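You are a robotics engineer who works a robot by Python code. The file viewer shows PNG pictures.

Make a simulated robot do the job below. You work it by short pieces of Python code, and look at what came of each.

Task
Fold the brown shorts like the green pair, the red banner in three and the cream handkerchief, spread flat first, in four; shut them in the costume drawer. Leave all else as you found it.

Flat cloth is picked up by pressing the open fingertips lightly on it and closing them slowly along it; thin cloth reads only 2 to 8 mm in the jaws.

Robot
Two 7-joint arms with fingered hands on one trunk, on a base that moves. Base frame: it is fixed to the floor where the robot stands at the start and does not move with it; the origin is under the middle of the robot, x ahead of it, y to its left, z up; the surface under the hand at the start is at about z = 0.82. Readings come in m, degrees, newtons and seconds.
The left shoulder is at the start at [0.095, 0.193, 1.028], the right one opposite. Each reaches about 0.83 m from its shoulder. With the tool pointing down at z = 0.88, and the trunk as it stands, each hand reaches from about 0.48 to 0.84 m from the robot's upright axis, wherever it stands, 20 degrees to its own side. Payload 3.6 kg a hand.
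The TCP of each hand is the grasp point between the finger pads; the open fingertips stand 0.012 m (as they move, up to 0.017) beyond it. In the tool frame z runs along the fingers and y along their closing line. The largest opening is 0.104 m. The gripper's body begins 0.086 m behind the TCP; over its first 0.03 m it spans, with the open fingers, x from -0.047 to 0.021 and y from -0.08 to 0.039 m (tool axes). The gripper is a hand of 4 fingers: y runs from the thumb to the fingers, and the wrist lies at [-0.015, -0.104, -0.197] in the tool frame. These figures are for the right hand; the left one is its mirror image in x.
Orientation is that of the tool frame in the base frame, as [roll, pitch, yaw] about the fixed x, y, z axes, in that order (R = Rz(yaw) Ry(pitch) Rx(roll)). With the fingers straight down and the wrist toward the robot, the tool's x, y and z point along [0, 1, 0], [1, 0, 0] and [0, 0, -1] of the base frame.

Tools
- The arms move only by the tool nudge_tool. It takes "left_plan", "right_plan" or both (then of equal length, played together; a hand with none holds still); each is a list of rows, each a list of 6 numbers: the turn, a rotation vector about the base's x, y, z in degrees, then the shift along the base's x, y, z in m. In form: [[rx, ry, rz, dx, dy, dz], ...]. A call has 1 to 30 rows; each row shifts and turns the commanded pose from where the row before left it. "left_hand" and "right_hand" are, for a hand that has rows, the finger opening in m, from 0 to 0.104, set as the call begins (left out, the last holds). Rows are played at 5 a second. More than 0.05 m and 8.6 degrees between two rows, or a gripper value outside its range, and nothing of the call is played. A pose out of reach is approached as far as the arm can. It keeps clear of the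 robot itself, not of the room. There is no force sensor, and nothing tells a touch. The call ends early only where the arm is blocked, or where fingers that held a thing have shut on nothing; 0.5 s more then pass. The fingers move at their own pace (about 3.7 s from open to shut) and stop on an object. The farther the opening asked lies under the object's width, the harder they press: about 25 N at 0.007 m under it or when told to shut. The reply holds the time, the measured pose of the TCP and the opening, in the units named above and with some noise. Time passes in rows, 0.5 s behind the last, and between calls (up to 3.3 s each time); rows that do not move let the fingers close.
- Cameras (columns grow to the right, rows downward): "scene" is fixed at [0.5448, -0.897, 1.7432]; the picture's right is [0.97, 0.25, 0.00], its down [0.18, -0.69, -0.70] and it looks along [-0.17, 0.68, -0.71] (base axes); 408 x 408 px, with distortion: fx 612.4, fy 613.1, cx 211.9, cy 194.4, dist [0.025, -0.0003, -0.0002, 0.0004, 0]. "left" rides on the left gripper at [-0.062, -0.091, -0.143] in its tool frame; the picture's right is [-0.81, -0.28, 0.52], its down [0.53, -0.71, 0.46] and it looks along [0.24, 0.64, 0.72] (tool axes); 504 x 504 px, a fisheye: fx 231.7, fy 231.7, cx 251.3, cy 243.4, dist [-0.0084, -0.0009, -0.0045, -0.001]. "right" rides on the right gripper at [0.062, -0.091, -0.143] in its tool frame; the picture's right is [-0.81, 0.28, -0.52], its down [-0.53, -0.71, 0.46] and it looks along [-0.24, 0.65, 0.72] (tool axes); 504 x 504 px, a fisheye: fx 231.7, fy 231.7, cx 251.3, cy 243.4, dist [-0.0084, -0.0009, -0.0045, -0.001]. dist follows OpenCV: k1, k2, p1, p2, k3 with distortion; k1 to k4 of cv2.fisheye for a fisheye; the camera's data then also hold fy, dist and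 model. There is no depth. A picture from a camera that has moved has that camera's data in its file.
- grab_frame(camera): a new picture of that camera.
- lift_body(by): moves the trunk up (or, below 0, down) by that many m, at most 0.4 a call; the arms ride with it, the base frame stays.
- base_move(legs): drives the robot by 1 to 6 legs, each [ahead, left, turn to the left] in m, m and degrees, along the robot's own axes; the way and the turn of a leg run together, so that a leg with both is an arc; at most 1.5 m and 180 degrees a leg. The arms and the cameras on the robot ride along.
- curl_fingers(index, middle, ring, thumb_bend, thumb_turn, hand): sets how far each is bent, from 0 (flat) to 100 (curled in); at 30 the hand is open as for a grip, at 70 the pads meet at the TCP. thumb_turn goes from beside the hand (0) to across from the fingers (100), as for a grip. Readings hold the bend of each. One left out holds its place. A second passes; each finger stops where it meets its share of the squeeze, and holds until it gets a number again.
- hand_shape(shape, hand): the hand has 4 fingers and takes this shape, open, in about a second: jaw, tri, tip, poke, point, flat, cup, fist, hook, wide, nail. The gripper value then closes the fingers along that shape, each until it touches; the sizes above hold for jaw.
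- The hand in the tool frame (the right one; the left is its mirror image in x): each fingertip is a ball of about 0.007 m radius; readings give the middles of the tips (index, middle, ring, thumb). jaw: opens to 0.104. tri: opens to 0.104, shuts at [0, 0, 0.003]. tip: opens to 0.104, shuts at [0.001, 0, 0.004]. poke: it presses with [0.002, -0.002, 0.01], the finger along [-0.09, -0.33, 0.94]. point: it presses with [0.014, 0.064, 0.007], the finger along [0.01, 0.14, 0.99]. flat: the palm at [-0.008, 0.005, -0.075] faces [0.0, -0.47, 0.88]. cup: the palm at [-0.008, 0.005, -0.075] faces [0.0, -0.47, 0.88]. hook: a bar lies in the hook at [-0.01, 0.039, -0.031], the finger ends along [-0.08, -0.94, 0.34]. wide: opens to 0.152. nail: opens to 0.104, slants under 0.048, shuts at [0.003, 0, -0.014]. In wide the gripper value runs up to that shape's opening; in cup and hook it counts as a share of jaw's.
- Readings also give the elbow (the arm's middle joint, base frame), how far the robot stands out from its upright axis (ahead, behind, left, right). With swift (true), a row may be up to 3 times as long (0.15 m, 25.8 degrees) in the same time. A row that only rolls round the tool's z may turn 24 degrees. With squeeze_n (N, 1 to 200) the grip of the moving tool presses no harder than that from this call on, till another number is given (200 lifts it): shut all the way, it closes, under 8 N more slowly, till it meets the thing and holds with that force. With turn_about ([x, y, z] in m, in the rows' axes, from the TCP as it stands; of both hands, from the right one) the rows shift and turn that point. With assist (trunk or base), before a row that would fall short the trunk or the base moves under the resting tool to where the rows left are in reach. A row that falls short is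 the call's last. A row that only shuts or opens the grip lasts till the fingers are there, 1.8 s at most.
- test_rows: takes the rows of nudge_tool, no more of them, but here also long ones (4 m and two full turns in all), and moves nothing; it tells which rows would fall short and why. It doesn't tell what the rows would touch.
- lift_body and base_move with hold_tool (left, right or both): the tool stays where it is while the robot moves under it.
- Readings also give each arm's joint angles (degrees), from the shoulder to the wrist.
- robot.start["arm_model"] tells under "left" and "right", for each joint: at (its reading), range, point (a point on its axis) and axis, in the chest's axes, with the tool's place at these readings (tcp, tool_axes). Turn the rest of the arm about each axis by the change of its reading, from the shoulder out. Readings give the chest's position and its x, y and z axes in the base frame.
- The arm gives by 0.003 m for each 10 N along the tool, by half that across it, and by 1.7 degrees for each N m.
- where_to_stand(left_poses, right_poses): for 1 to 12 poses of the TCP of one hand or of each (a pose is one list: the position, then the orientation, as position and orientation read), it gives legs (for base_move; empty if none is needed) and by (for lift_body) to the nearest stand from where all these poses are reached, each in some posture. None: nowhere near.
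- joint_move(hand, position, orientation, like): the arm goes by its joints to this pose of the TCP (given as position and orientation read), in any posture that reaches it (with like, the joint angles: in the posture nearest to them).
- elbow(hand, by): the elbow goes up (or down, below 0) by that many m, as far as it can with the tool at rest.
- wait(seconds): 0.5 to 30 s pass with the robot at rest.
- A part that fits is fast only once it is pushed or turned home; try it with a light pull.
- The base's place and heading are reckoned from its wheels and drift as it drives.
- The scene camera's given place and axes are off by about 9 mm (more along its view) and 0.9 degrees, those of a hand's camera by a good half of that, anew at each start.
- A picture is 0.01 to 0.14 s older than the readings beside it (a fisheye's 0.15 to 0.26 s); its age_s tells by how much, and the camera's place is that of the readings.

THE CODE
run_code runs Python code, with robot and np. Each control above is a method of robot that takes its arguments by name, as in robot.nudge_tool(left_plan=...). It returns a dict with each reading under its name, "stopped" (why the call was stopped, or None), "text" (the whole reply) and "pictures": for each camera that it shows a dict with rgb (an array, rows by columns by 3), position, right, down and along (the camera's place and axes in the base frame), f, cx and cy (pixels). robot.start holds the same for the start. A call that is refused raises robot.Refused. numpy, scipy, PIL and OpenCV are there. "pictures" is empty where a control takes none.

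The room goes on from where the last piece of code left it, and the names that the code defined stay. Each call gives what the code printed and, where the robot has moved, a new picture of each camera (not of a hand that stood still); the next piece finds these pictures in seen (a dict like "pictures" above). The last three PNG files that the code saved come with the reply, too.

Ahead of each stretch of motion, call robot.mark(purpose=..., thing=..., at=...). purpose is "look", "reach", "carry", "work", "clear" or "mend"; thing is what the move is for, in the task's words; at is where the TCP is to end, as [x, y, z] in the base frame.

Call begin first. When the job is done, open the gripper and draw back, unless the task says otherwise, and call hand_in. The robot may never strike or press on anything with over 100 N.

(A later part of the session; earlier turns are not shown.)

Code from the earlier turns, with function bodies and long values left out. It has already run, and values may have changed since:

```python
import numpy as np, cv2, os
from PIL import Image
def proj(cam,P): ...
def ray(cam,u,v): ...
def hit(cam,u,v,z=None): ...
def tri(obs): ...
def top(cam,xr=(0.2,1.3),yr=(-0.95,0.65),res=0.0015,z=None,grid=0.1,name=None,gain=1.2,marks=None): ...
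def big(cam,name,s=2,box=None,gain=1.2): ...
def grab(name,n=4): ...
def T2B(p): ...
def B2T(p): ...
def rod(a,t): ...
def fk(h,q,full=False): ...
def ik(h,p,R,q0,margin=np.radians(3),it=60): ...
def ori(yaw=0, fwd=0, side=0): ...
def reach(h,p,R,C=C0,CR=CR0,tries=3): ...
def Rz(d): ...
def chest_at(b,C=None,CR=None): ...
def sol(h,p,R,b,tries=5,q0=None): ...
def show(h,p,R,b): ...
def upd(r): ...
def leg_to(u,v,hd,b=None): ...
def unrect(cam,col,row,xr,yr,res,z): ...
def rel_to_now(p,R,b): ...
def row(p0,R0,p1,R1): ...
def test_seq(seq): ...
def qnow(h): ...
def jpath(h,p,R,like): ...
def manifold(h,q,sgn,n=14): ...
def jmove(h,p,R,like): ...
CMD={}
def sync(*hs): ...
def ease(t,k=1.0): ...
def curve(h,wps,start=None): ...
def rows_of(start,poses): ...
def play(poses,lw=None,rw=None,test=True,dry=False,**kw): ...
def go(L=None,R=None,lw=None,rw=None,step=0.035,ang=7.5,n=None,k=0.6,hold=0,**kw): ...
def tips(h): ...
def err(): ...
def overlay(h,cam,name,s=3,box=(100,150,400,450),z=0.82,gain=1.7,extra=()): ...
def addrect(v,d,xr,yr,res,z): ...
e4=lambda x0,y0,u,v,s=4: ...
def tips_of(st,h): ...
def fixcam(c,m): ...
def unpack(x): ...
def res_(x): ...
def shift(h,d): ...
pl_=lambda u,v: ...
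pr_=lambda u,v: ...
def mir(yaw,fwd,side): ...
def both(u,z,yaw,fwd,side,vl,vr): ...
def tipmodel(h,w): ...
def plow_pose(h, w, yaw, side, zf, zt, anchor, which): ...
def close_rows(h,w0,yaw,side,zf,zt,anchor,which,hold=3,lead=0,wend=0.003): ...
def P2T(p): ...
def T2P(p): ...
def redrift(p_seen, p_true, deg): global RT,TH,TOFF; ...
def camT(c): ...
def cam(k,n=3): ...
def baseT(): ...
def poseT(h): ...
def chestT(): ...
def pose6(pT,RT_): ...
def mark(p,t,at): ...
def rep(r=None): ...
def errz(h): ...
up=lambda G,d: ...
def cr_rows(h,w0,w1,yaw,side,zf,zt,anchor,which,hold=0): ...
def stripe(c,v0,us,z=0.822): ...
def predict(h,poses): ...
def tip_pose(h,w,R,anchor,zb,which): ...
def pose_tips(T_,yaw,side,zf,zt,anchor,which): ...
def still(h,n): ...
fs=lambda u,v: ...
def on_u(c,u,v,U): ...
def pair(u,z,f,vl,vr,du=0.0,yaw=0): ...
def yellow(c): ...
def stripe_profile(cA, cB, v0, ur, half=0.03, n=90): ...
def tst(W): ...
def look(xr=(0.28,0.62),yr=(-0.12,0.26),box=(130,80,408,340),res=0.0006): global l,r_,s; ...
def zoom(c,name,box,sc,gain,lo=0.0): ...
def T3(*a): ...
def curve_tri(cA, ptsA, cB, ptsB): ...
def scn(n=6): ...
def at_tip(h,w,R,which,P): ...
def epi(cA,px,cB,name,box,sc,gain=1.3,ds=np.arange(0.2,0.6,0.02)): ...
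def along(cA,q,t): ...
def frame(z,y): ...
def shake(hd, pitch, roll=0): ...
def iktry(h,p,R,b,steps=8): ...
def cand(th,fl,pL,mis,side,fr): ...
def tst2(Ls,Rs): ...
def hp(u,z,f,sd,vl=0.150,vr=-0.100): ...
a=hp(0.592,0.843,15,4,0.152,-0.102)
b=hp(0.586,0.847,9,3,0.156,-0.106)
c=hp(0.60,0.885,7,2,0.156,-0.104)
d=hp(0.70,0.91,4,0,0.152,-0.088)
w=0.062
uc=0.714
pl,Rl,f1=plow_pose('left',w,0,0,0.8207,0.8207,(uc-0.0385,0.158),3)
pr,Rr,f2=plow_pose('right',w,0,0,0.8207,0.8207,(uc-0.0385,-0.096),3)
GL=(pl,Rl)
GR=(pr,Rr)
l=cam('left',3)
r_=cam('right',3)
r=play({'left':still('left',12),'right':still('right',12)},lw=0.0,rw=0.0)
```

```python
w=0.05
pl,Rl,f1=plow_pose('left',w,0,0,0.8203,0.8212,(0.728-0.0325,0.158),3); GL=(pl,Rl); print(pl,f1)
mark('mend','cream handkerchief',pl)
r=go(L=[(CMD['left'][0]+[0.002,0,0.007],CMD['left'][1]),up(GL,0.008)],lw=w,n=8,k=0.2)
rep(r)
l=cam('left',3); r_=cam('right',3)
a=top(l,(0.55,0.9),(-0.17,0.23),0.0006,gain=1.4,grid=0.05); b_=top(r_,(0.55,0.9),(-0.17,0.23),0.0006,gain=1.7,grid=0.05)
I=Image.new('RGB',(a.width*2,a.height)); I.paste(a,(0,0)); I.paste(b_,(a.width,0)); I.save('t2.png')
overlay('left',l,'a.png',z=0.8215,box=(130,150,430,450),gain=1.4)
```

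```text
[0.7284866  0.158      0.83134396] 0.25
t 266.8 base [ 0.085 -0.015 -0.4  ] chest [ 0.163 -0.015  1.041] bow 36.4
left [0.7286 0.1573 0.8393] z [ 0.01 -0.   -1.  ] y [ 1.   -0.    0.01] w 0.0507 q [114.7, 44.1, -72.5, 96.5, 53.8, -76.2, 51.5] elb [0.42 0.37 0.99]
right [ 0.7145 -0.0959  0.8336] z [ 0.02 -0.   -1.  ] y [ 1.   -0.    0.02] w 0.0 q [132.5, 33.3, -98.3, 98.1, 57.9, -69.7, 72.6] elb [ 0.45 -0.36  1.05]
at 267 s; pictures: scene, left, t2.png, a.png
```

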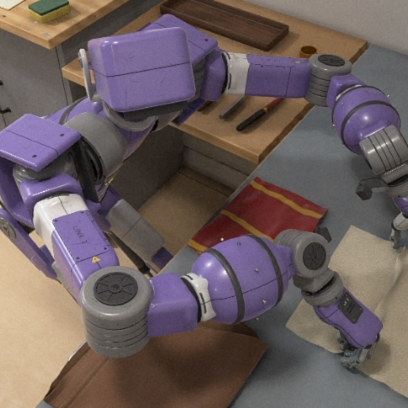

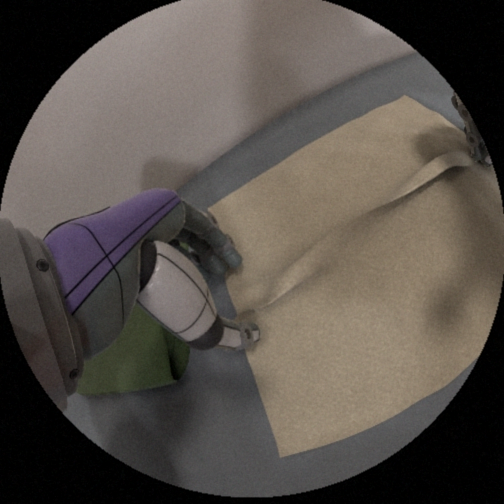

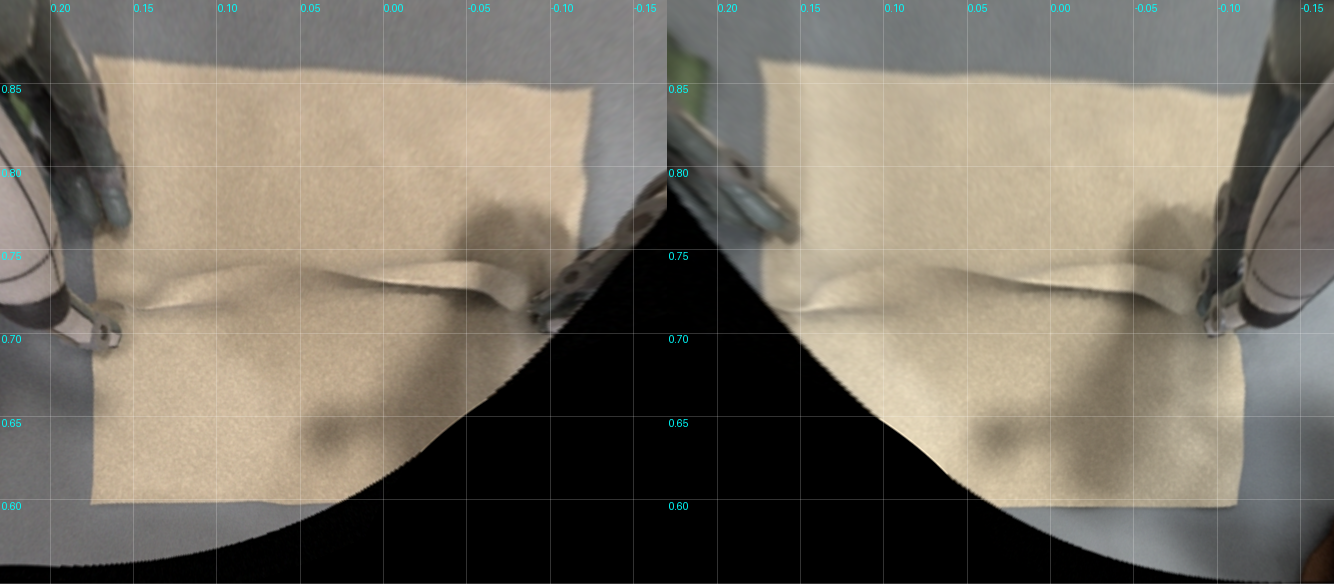

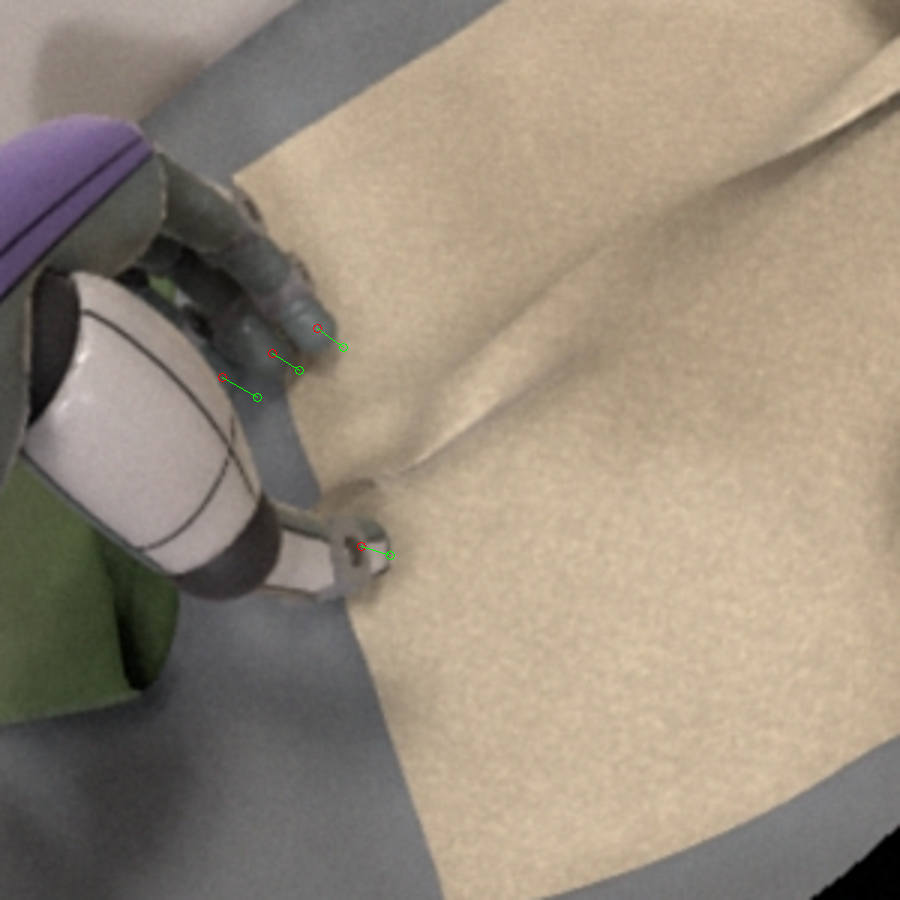

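```python
GL=(GL[0]+[0,-0.001,0],GL[1])
r=play({'left':[up(GL,0.004),up(GL,0.0015),GL]}); print(errz('left'), np.round(tips('left'),4))
r=play({'left':still('left',10)},lw=0.0); print(errz('left'))
l=cam('left',3); r_=cam('right',3)
a=top(l,(0.55,0.9),(-0.17,0.23),0.0006,gain=1.4,grid=0.05); b_=top(r_,(0.55,0.9),(-0.17,0.23),0.0006,gain=1.7,grid=0.05)
I=Image.new('RGB',(a.width*2,a.height)); I.paste(a,(0,0)); I.paste(b_,(a.width,0)); I.save('t2.png')
overlay('left',l,'a.png',z=None,box=(130,150,430,450),gain=1.4)
```

```text
0.0007560393514410846 [[0.7595 0.1503 0.8282]
 [0.761  0.1667 0.8282]
 [0.7607 0.1835 0.8314]
 [0.6941 0.1569 0.829 ]]
0.0021560393514411524
at 272 s; pictures: scene, left, t2.png, a.png
```

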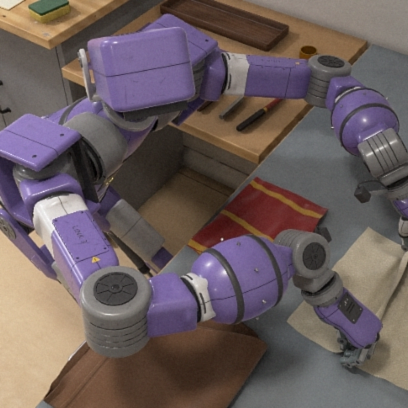

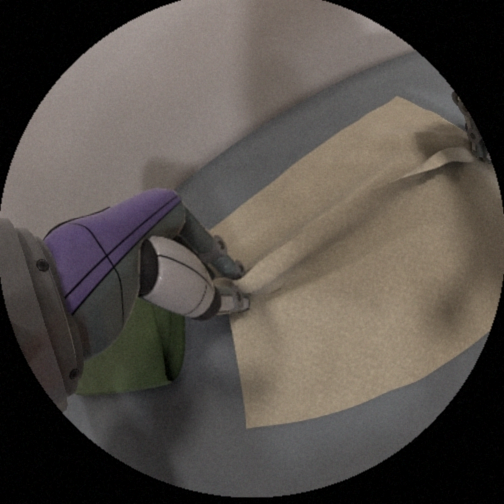

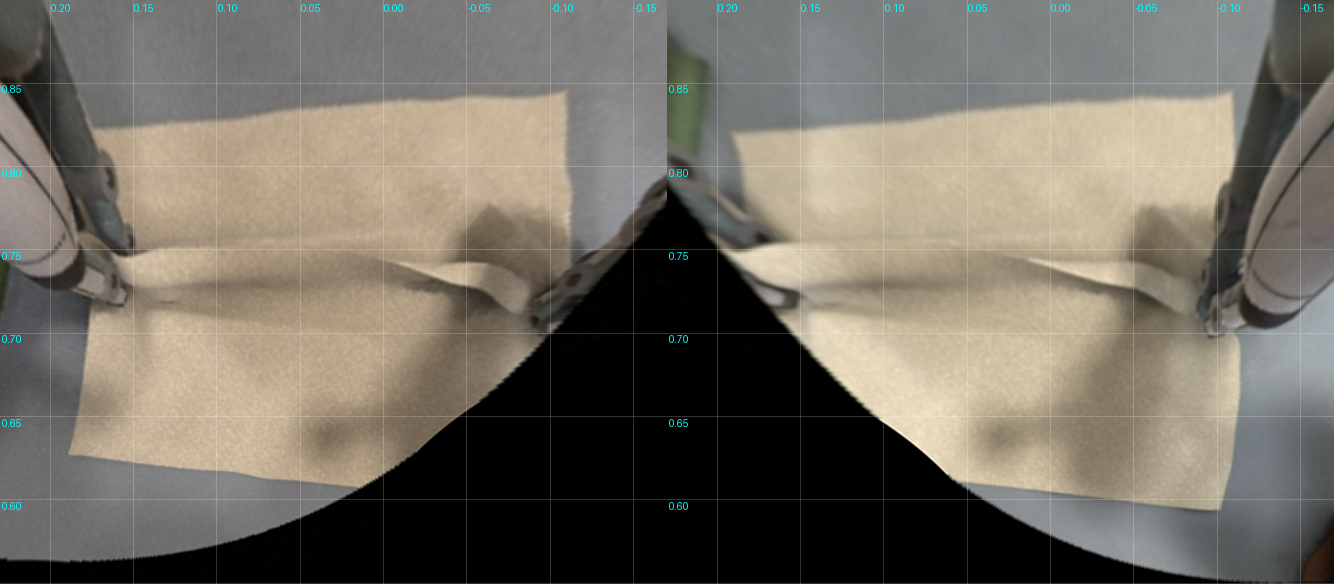

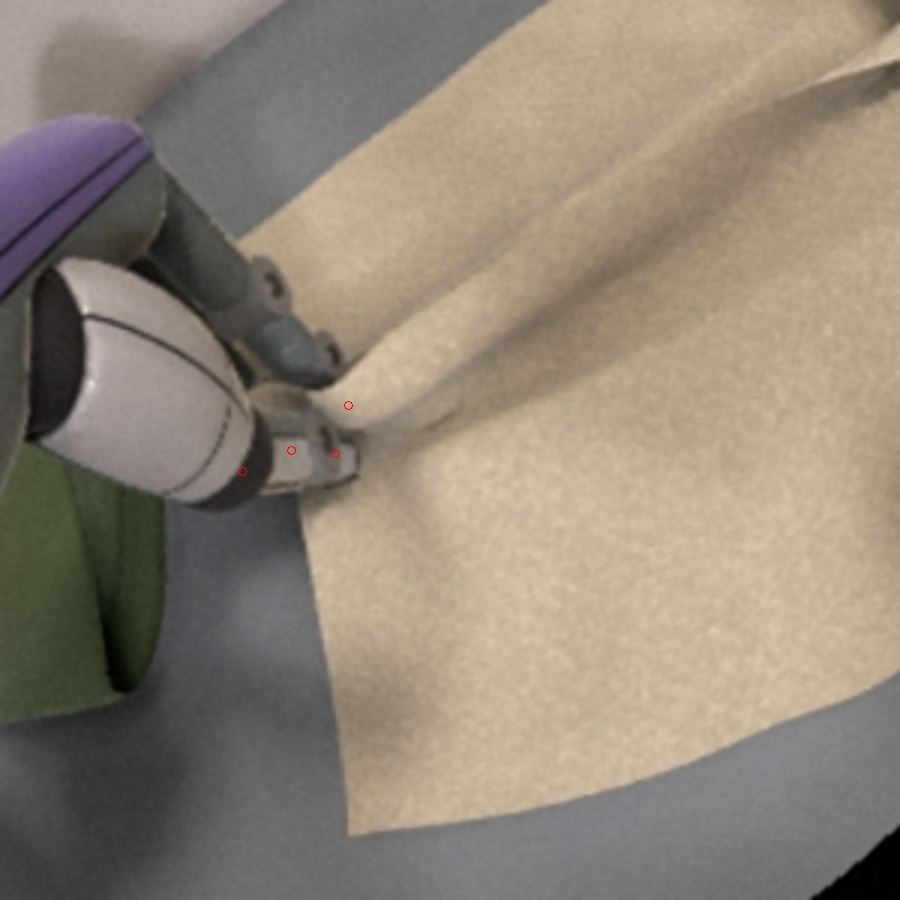

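```python
VL,VR=0.156,-0.096
H1=(([0.732,VL,0.865],ori(0,2,0)),([0.722,VR,0.875],ori(0,2,0)))
H2=(([0.785,VL,0.953],ori(0,6,0)),([0.783,VR,0.98],ori(0,6,0)))
mark('work','cream handkerchief',H2[1][0])
r=go(L=[H1[0],H2[0]],R=[H1[1],H2[1]],step=0.018)
rep(r); look(xr=(0.53,0.93),yr=(-0.17,0.23),res=0.0006,box=(230,170,408,408))
```

```text
t 275.5 base [ 0.085 -0.015 -0.4  ] chest [ 0.164 -0.015  1.04 ] bow 36.5
left [0.7849 0.1546 0.9527] z [ 0.1  -0.   -0.99] y [ 0.99 -0.    0.1 ] w 0.0 q [126.0, 36.3, -68.4, 81.6, 57.1, -78.9, 42.0] elb [0.45 0.34 1.04]
right [ 0.7827 -0.0969  0.9802] z [ 0.1  -0.   -0.99] y [ 0.99 -0.    0.1 ] w 0.0 q [143.8, 25.4, -92.0, 76.3, 69.8, -72.4, 54.5] elb [ 0.46 -0.32  1.11]
at 277 s; pictures: scene, right, left, s.png, lr.png, t2.png
```

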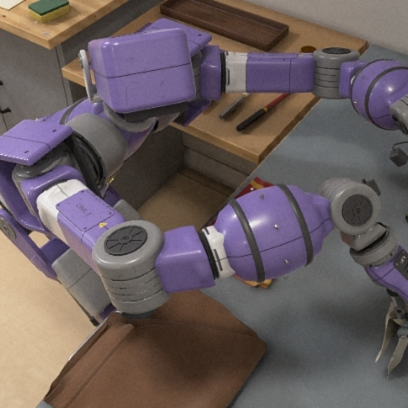

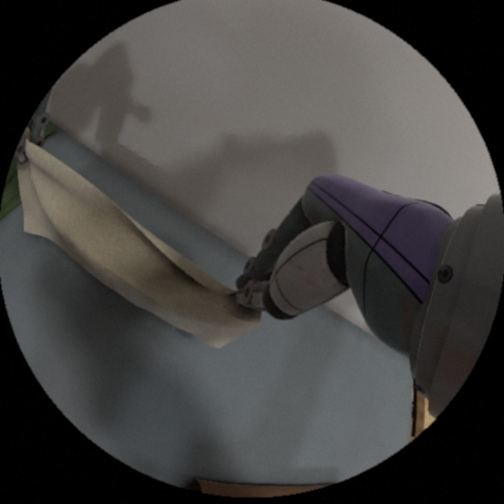

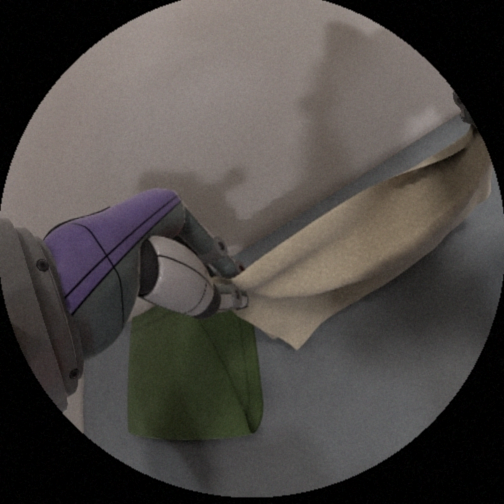

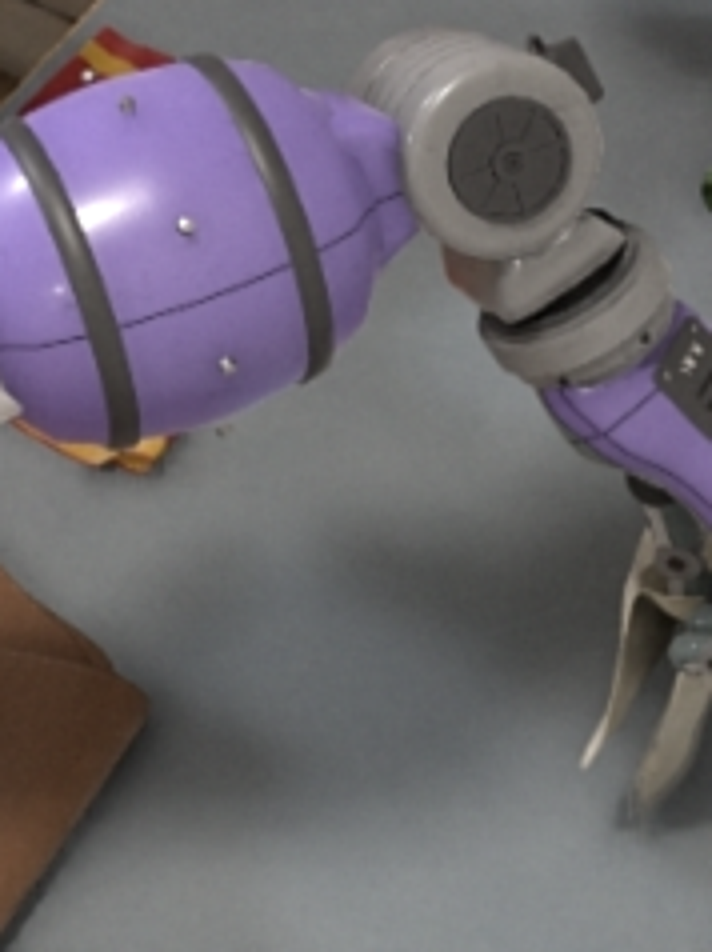

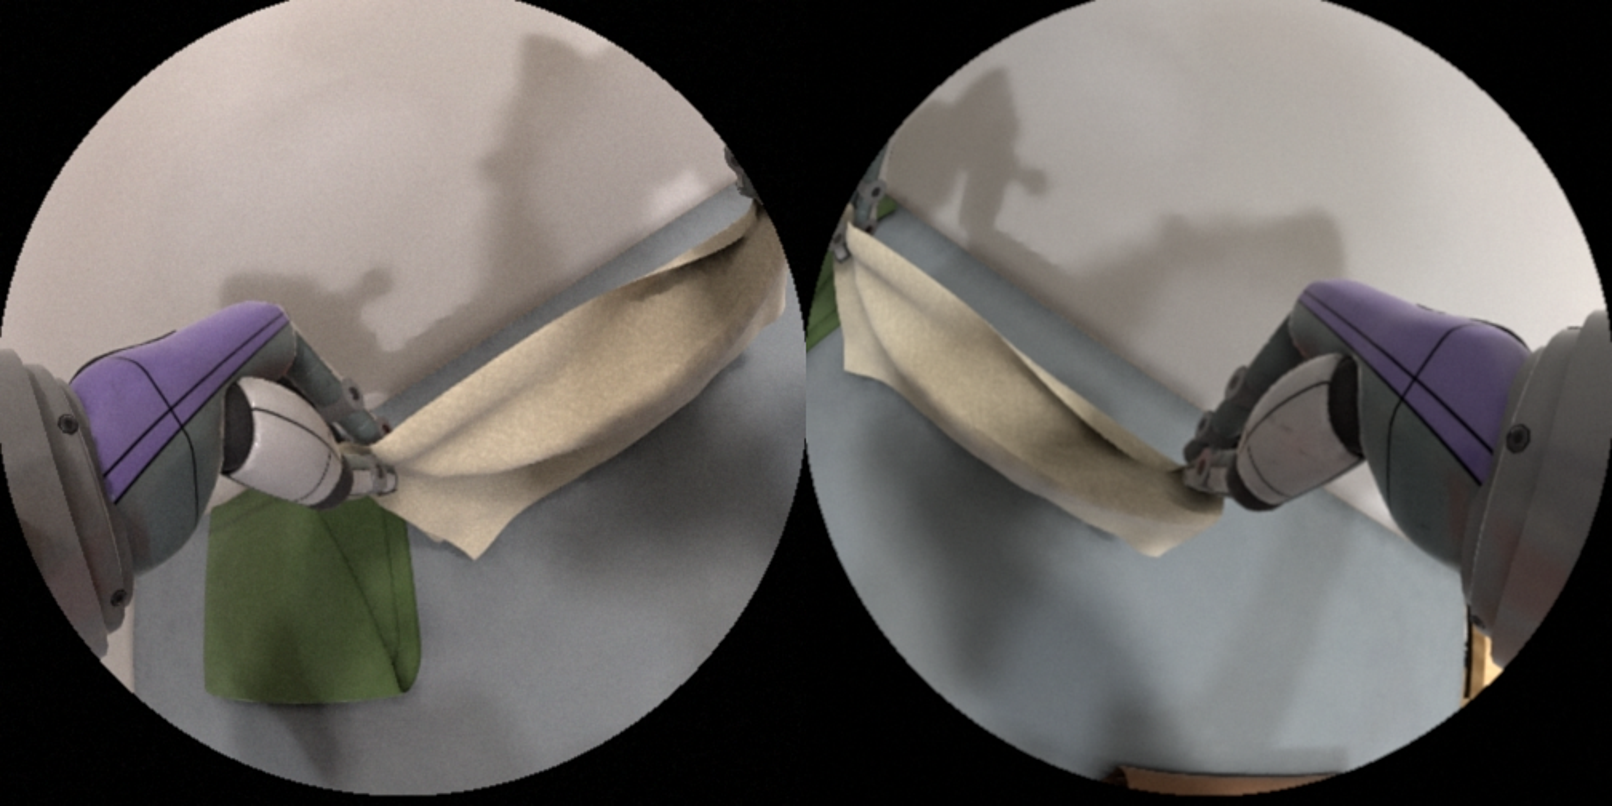

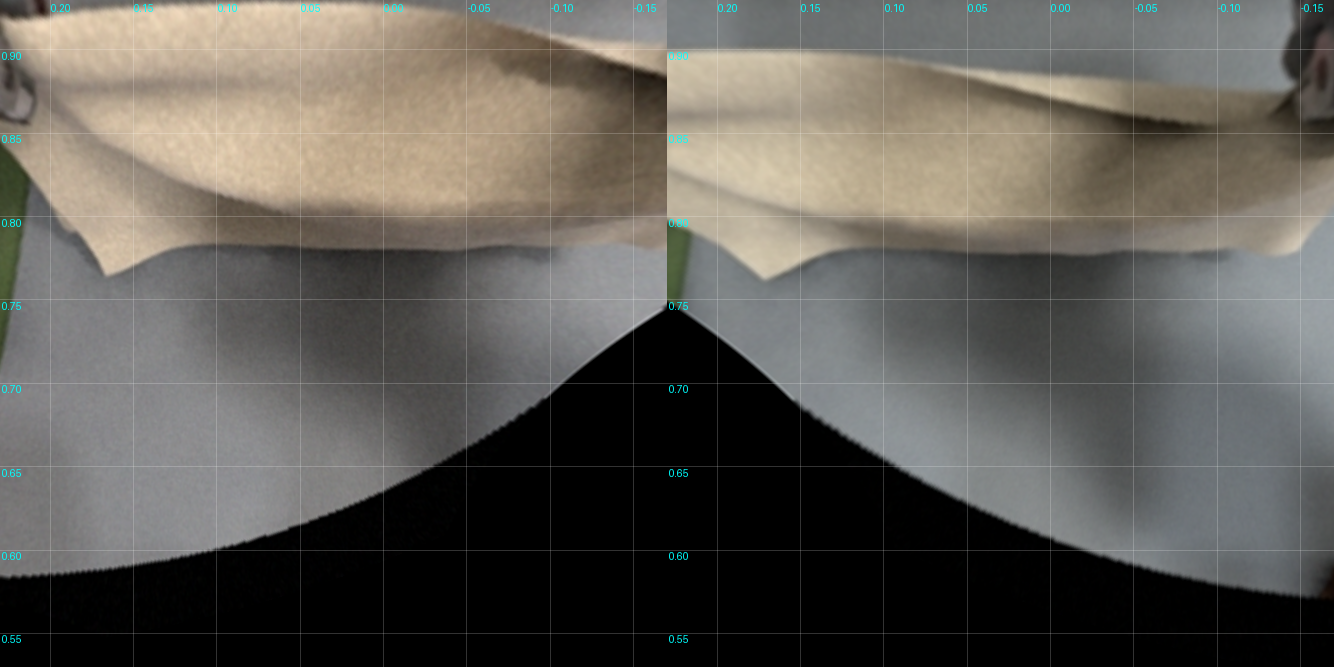

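```python
s=scn(2); l=cam('left',2); r_=cam('right',2)
print(T3((l,296.5,349),(r_,24.4,232.5)),T3((r_,218.5,347.5),(s,376,362)))
print(np.round(curve_tri(l,[(330,315),(360,296),(400,272),(440,238)],r_,[(24.4,232.5),(50,240),(80,262),(120,294),(160,320),(195,337),(218,347)]),3))
zoom(s,'s.png',(350,280,408,400),8,1.4,10); zoom(l,'a.png',(200,240,360,370),6,1.5,10); zoom(r_,'b.png',(150,240,300,370),6,1.9,10)
```

```text
(array([0.7612, 0.1635, 0.8285]), array([0.0017, 0.0017])) (array([ 0.7606, -0.1221,  0.8842]), array([0.0029, 0.0029]))
[[ 0.772  0.11   0.849  0.001]
 [ 0.75   0.076  0.908  0.   ]
 [ 0.728  0.053  0.962  0.   ]
 [ 0.746 -0.003  0.919  0.   ]]
at 277 s; pictures: s.png, a.png, b.png
```

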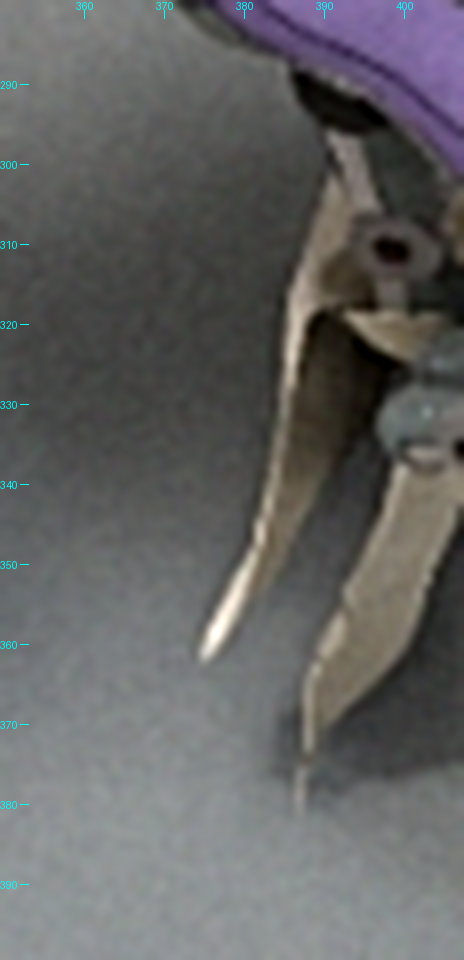

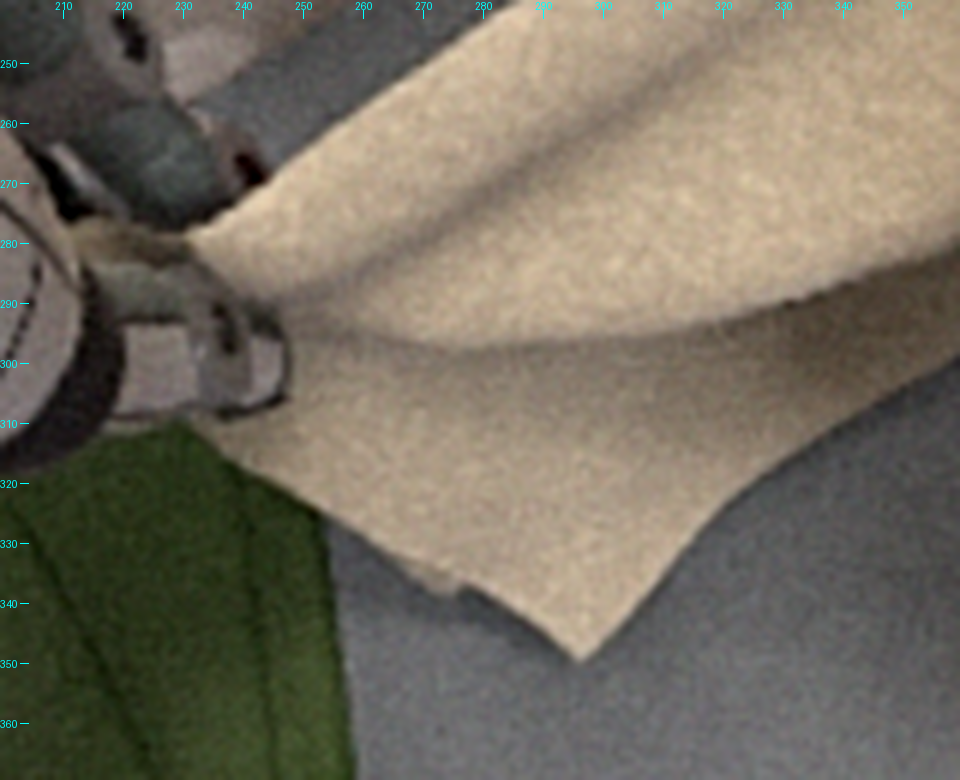

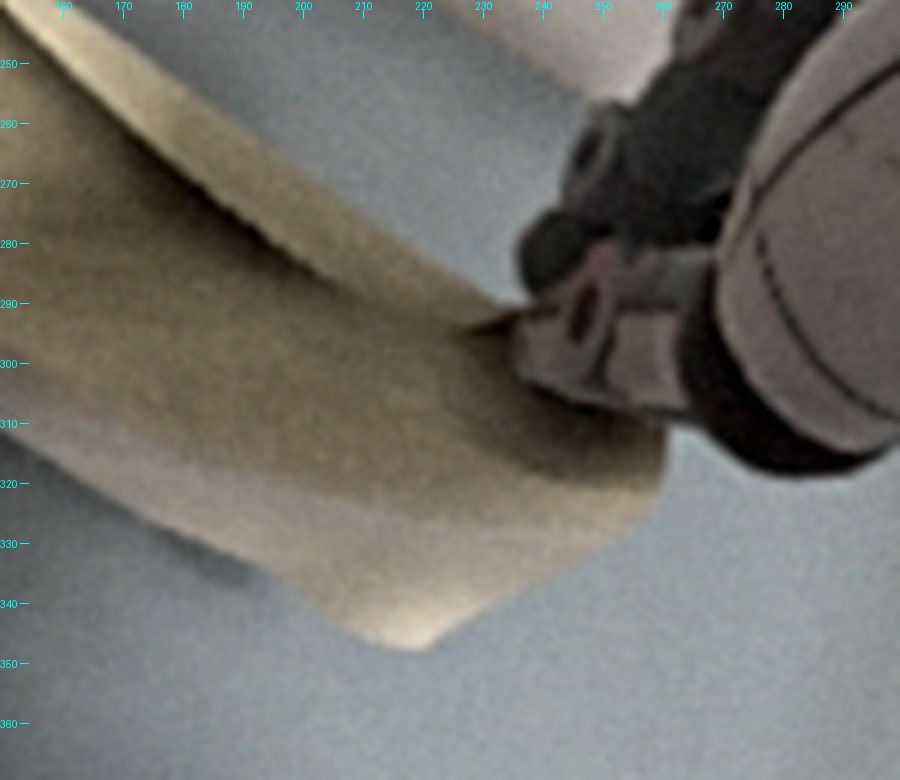

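```python
def hq(u,z,f,dur=0,dzr=0): return ([u,VL,z],ori(0,f,0)),([u+dur,VR,z+dzr],ori(0,f,0))
S0=hq(0.825,0.955,8,0,0.003)
S=[hq(0.785,0.937,12),hq(0.735,0.912,16,-0.004),hq(0.68,0.87,20,-0.010),hq(0.642,0.841,22,-0.015)]
print(tst([S0]+S)); pL_,pR_=predict('left',[w[0] for w in [S0]+S]),predict('right',[w[1] for w in [S0]+S]); print(pL_,pR_)
if min(pL_[0],pR_[0])>0.885 and min(pL_[1],pR_[1])>0.875:
    mark('work','cream handkerchief',S[-1][1][0])
    r=go(L=[S0[0]],R=[S0[1]],step=0.014,k=1.0)
    r=go(L=[w[0] for w in S],R=[w[1] for w in S],step=0.018)
    rep(r); look(xr=(0.53,0.85),yr=(-0.17,0.23),res=0.0006,box=(230,170,408,408))
```

```text
every row is in reach
(np.float64(0.903), np.float64(0.908), array([105.,  60., -75., 133.,  23., -76.,  76.])) (np.float64(0.935), np.float64(0.987), array([ 133.,   41., -106.,  132.,   26.,  -85.,  101.]))
t 282.4 base [ 0.085 -0.015 -0.4  ] chest [ 0.164 -0.015  1.04 ] bow 36.5
left [0.6415 0.1546 0.8403] z [ 0.37  0.   -0.93] y [ 0.93 -0.    0.37] w 0.0 q [104.9, 60.0, -75.2, 132.8, 23.0, -76.1, 76.2] elb [0.35 0.43 0.97]
right [ 0.6265 -0.0965  0.8407] z [ 0.37 -0.   -0.93] y [ 0.93 -0.    0.37] w 0.0 q [130.7, 41.5, -104.1, 132.4, 25.5, -85.4, 99.3] elb [ 0.43 -0.39  1.04]
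at 282 s; pictures: scene, right, left, s.png, lr.png, t2.png
```

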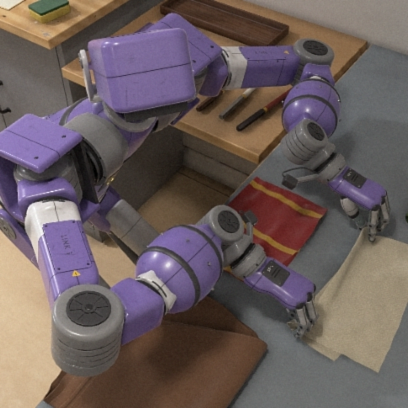

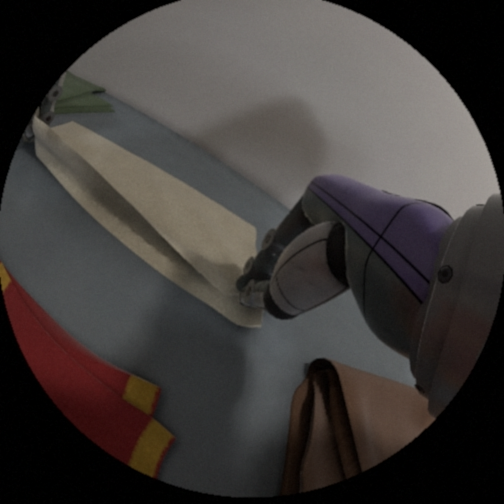

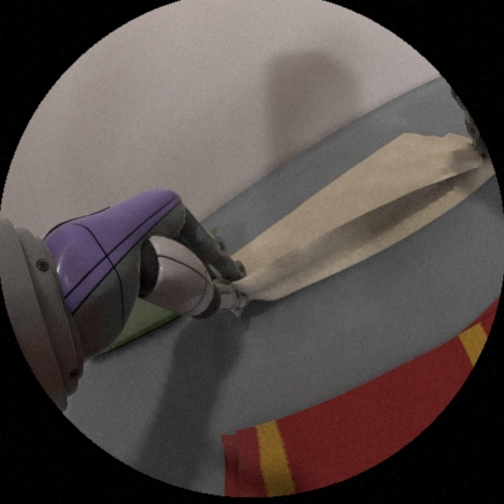

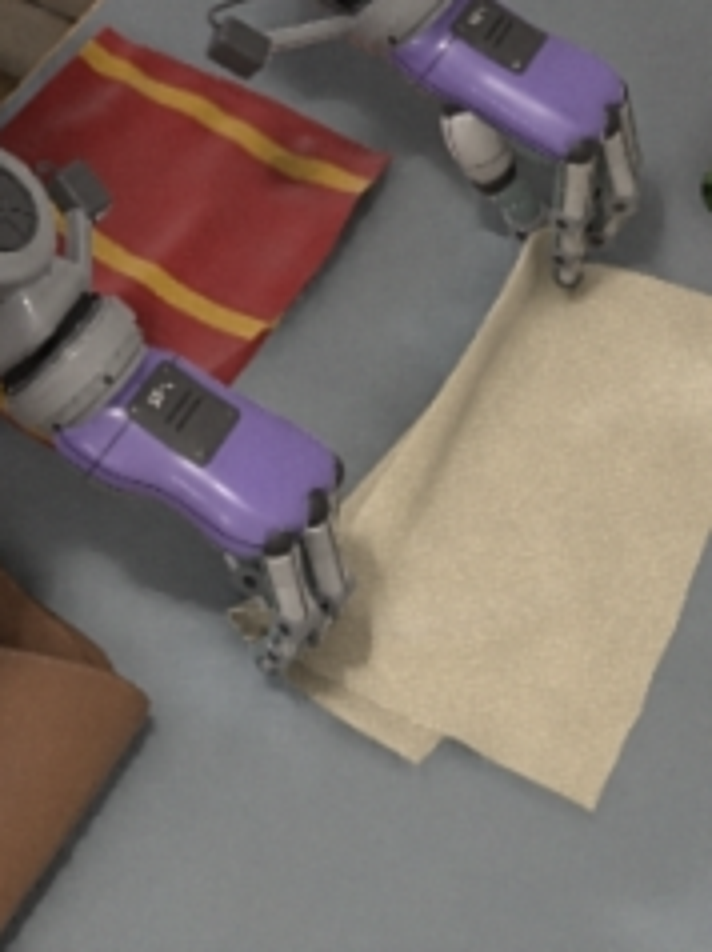

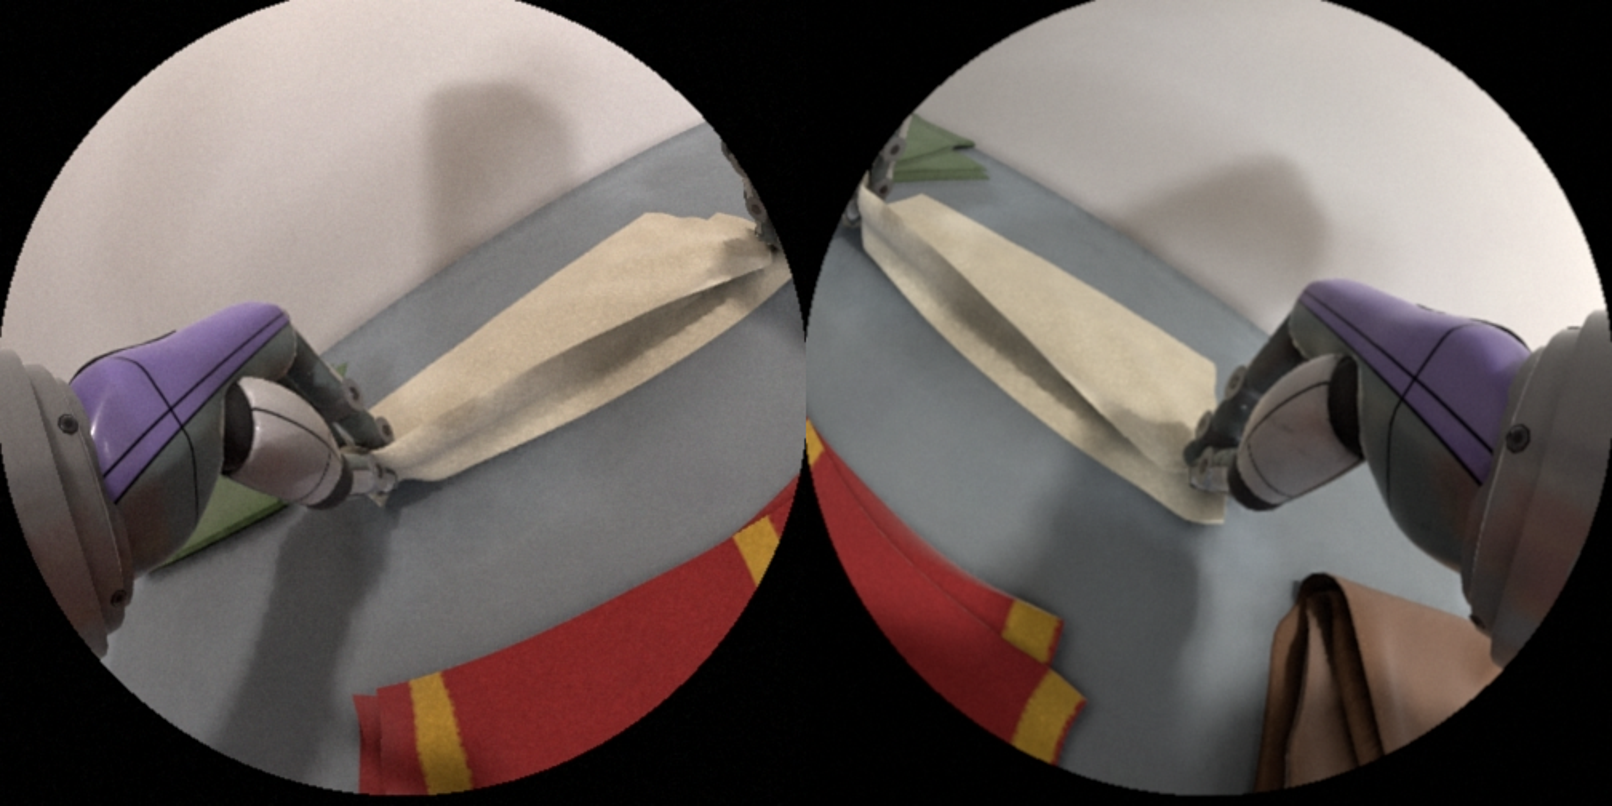

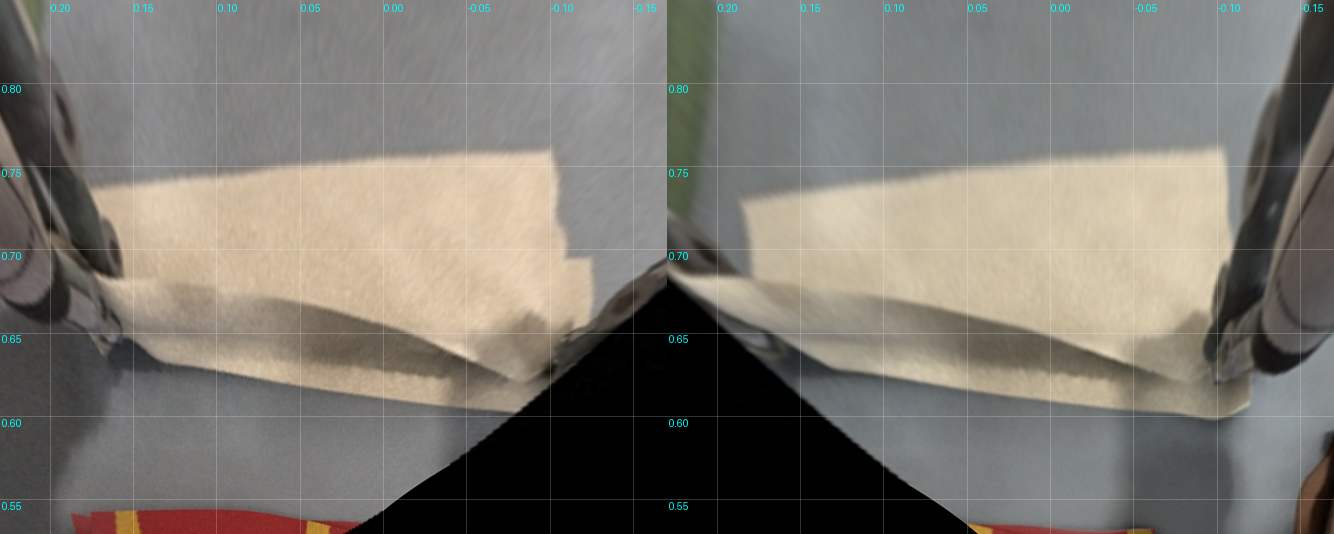

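```python
H1=hq(0.645,0.89,16,-0.010,0.004); H2=hq(0.615,0.972,8,0,0.01)
print(tst([H1,H2]))
mark('mend','cream handkerchief',H2[1][0])
r=go(L=[H1[0],H2[0]],R=[H1[1],H2[1]],step=0.02)
if r is not None:
    rep(r); look(xr=(0.48,0.80),yr=(-0.17,0.23),res=0.0006,box=(230,130,408,380))
```

```text
every row is in reach
t 284.8 base [ 0.085 -0.015 -0.4  ] chest [ 0.163 -0.015  1.042] bow 36.4
left [0.6145 0.1554 0.971 ] z [ 0.14 -0.   -0.99] y [ 0.99 -0.    0.14] w 0.0 q [125.9, 55.0, -63.5, 125.3, 63.1, -93.7, 63.4] elb [0.38 0.42 1.04]
right [ 0.6148 -0.0963  0.9812] z [ 0.14 -0.   -0.99] y [0.99 0.   0.14] w 0.0 q [149.2, 40.7, -89.3, 121.2, 68.4, -86.9, 80.8] elb [ 0.41 -0.39  1.13]
at 286 s; pictures: scene, right, left, s.png, lr.png, t2.png
```

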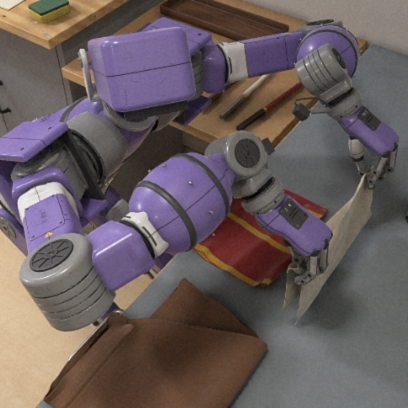

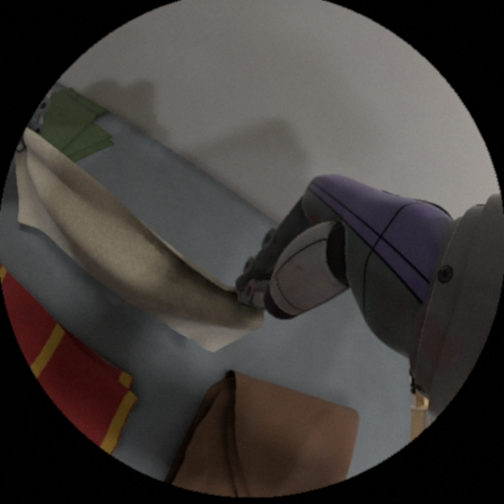

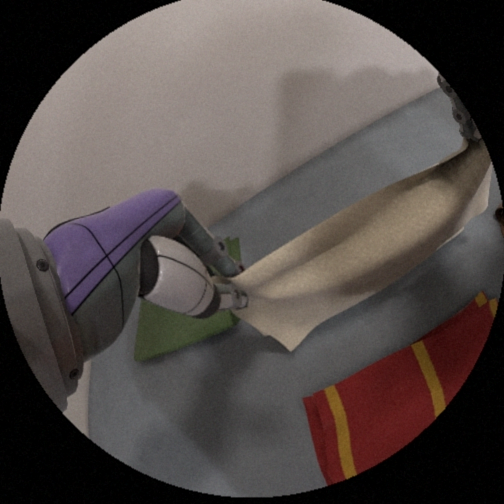

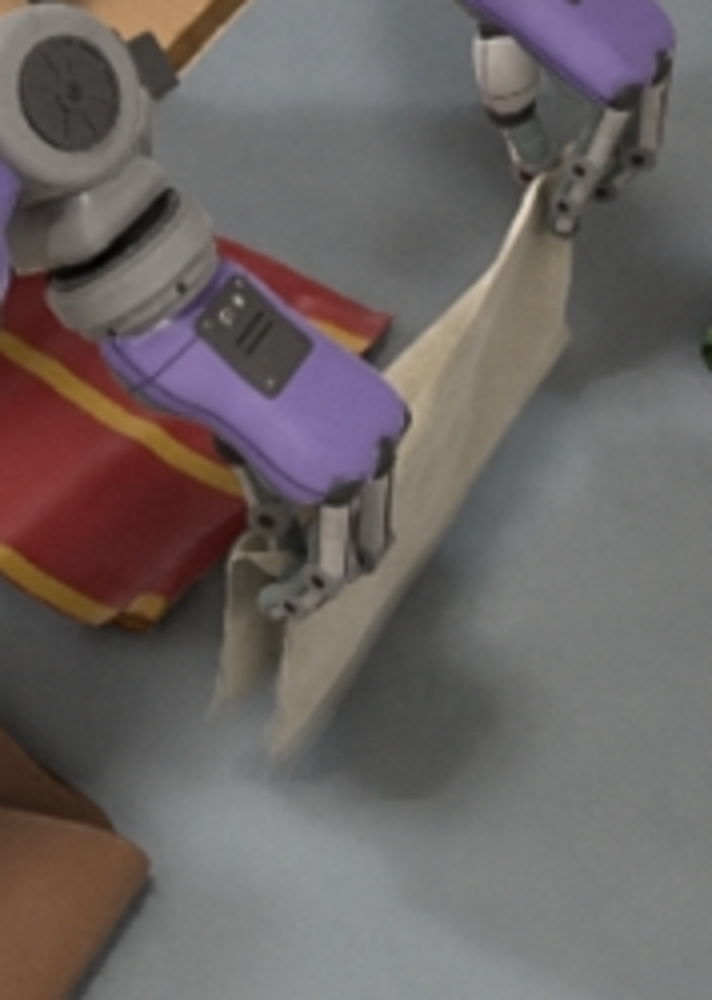

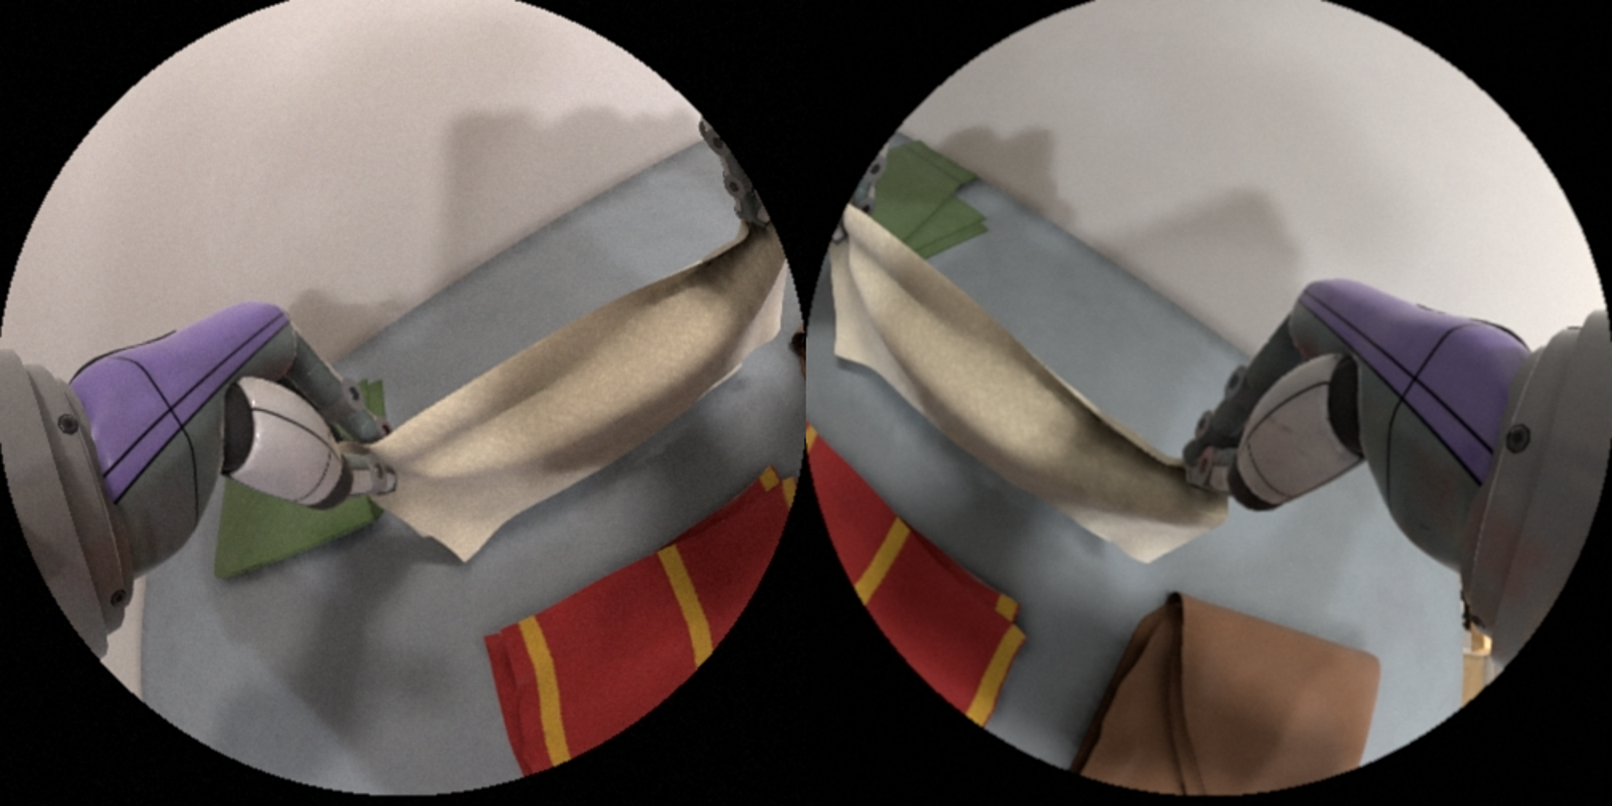

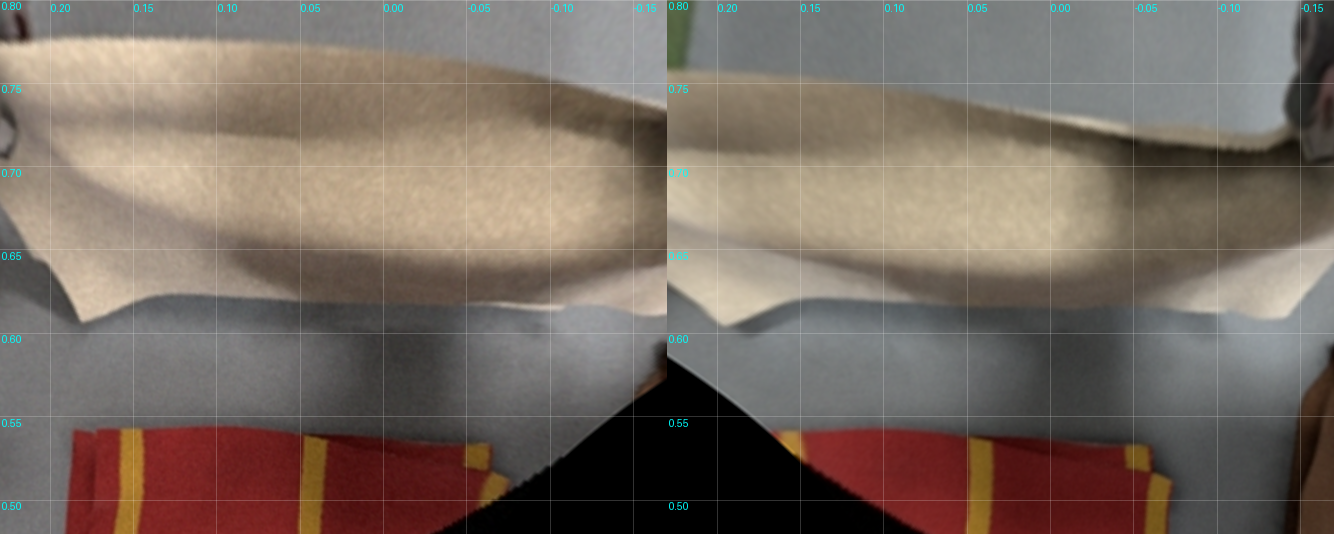

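```python
def hz(ul,ur,zl,zr,f): return ([ul,VL,zl],ori(0,f,0)),([ur,VR,zr],ori(0,f,0))
S0=hz(0.603,0.603,0.942,0.973,6)
for fe in(-20,-15,-10,-5):
    S=[hz(0.64,0.64,0.917,0.947,0),hz(0.69,0.695,0.888,0.908,fe*0.45),hz(0.74,0.755,0.857,0.864,fe*0.8),hz(0.762,0.787,0.841,0.841,fe)]
    t=tst([S0]+S); print(fe,t[:150])
    if t.startswith('every'): break
pL_,pR_=predict('left',[w[0] for w in [S0]+S]),predict('right',[w[1] for w in [S0]+S]); print(pL_,pR_)
mark('work','cream handkerchief',S[-1][1][0])
r=go(L=[S0[0]],R=[S0[1]],step=0.014,k=1.0)
r=go(L=[w[0] for w in S],R=[w[1] for w in S],step=0.018)
rep(r); look(xr=(0.56,0.88),yr=(-0.17,0.23),res=0.0006,box=(230,170,408,408))
```

```text
-20 every row is in reach
(np.float64(0.968), np.float64(0.954), array([122.,  26., -73.,  58.,  70., -86.,  30.])) (np.float64(0.983), np.float64(0.991), array([131.,   9., -93.,  38.,  86., -77.,  30.]))
t 291.3 base [ 0.085 -0.015 -0.4  ] chest [ 0.163 -0.015  1.041] bow 36.4
left [0.7615 0.1545 0.8403] z [-0.34  0.   -0.94] y [ 0.94 -0.   -0.34] w 0.0 q [120.9, 26.4, -71.1, 59.2, 68.5, -86.4, 30.0] elb [0.47 0.29 1.01]
right [ 0.7867 -0.0969  0.8404] z [-0.34  0.   -0.94] y [ 0.94  0.   -0.34] w 0.0 q [129.6, 9.1, -89.9, 38.8, 83.2, -77.8, 30.0] elb [ 0.49 -0.23  1.05]
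at 291 s; pictures: scene, right, left, s.png, lr.png, t2.png
```

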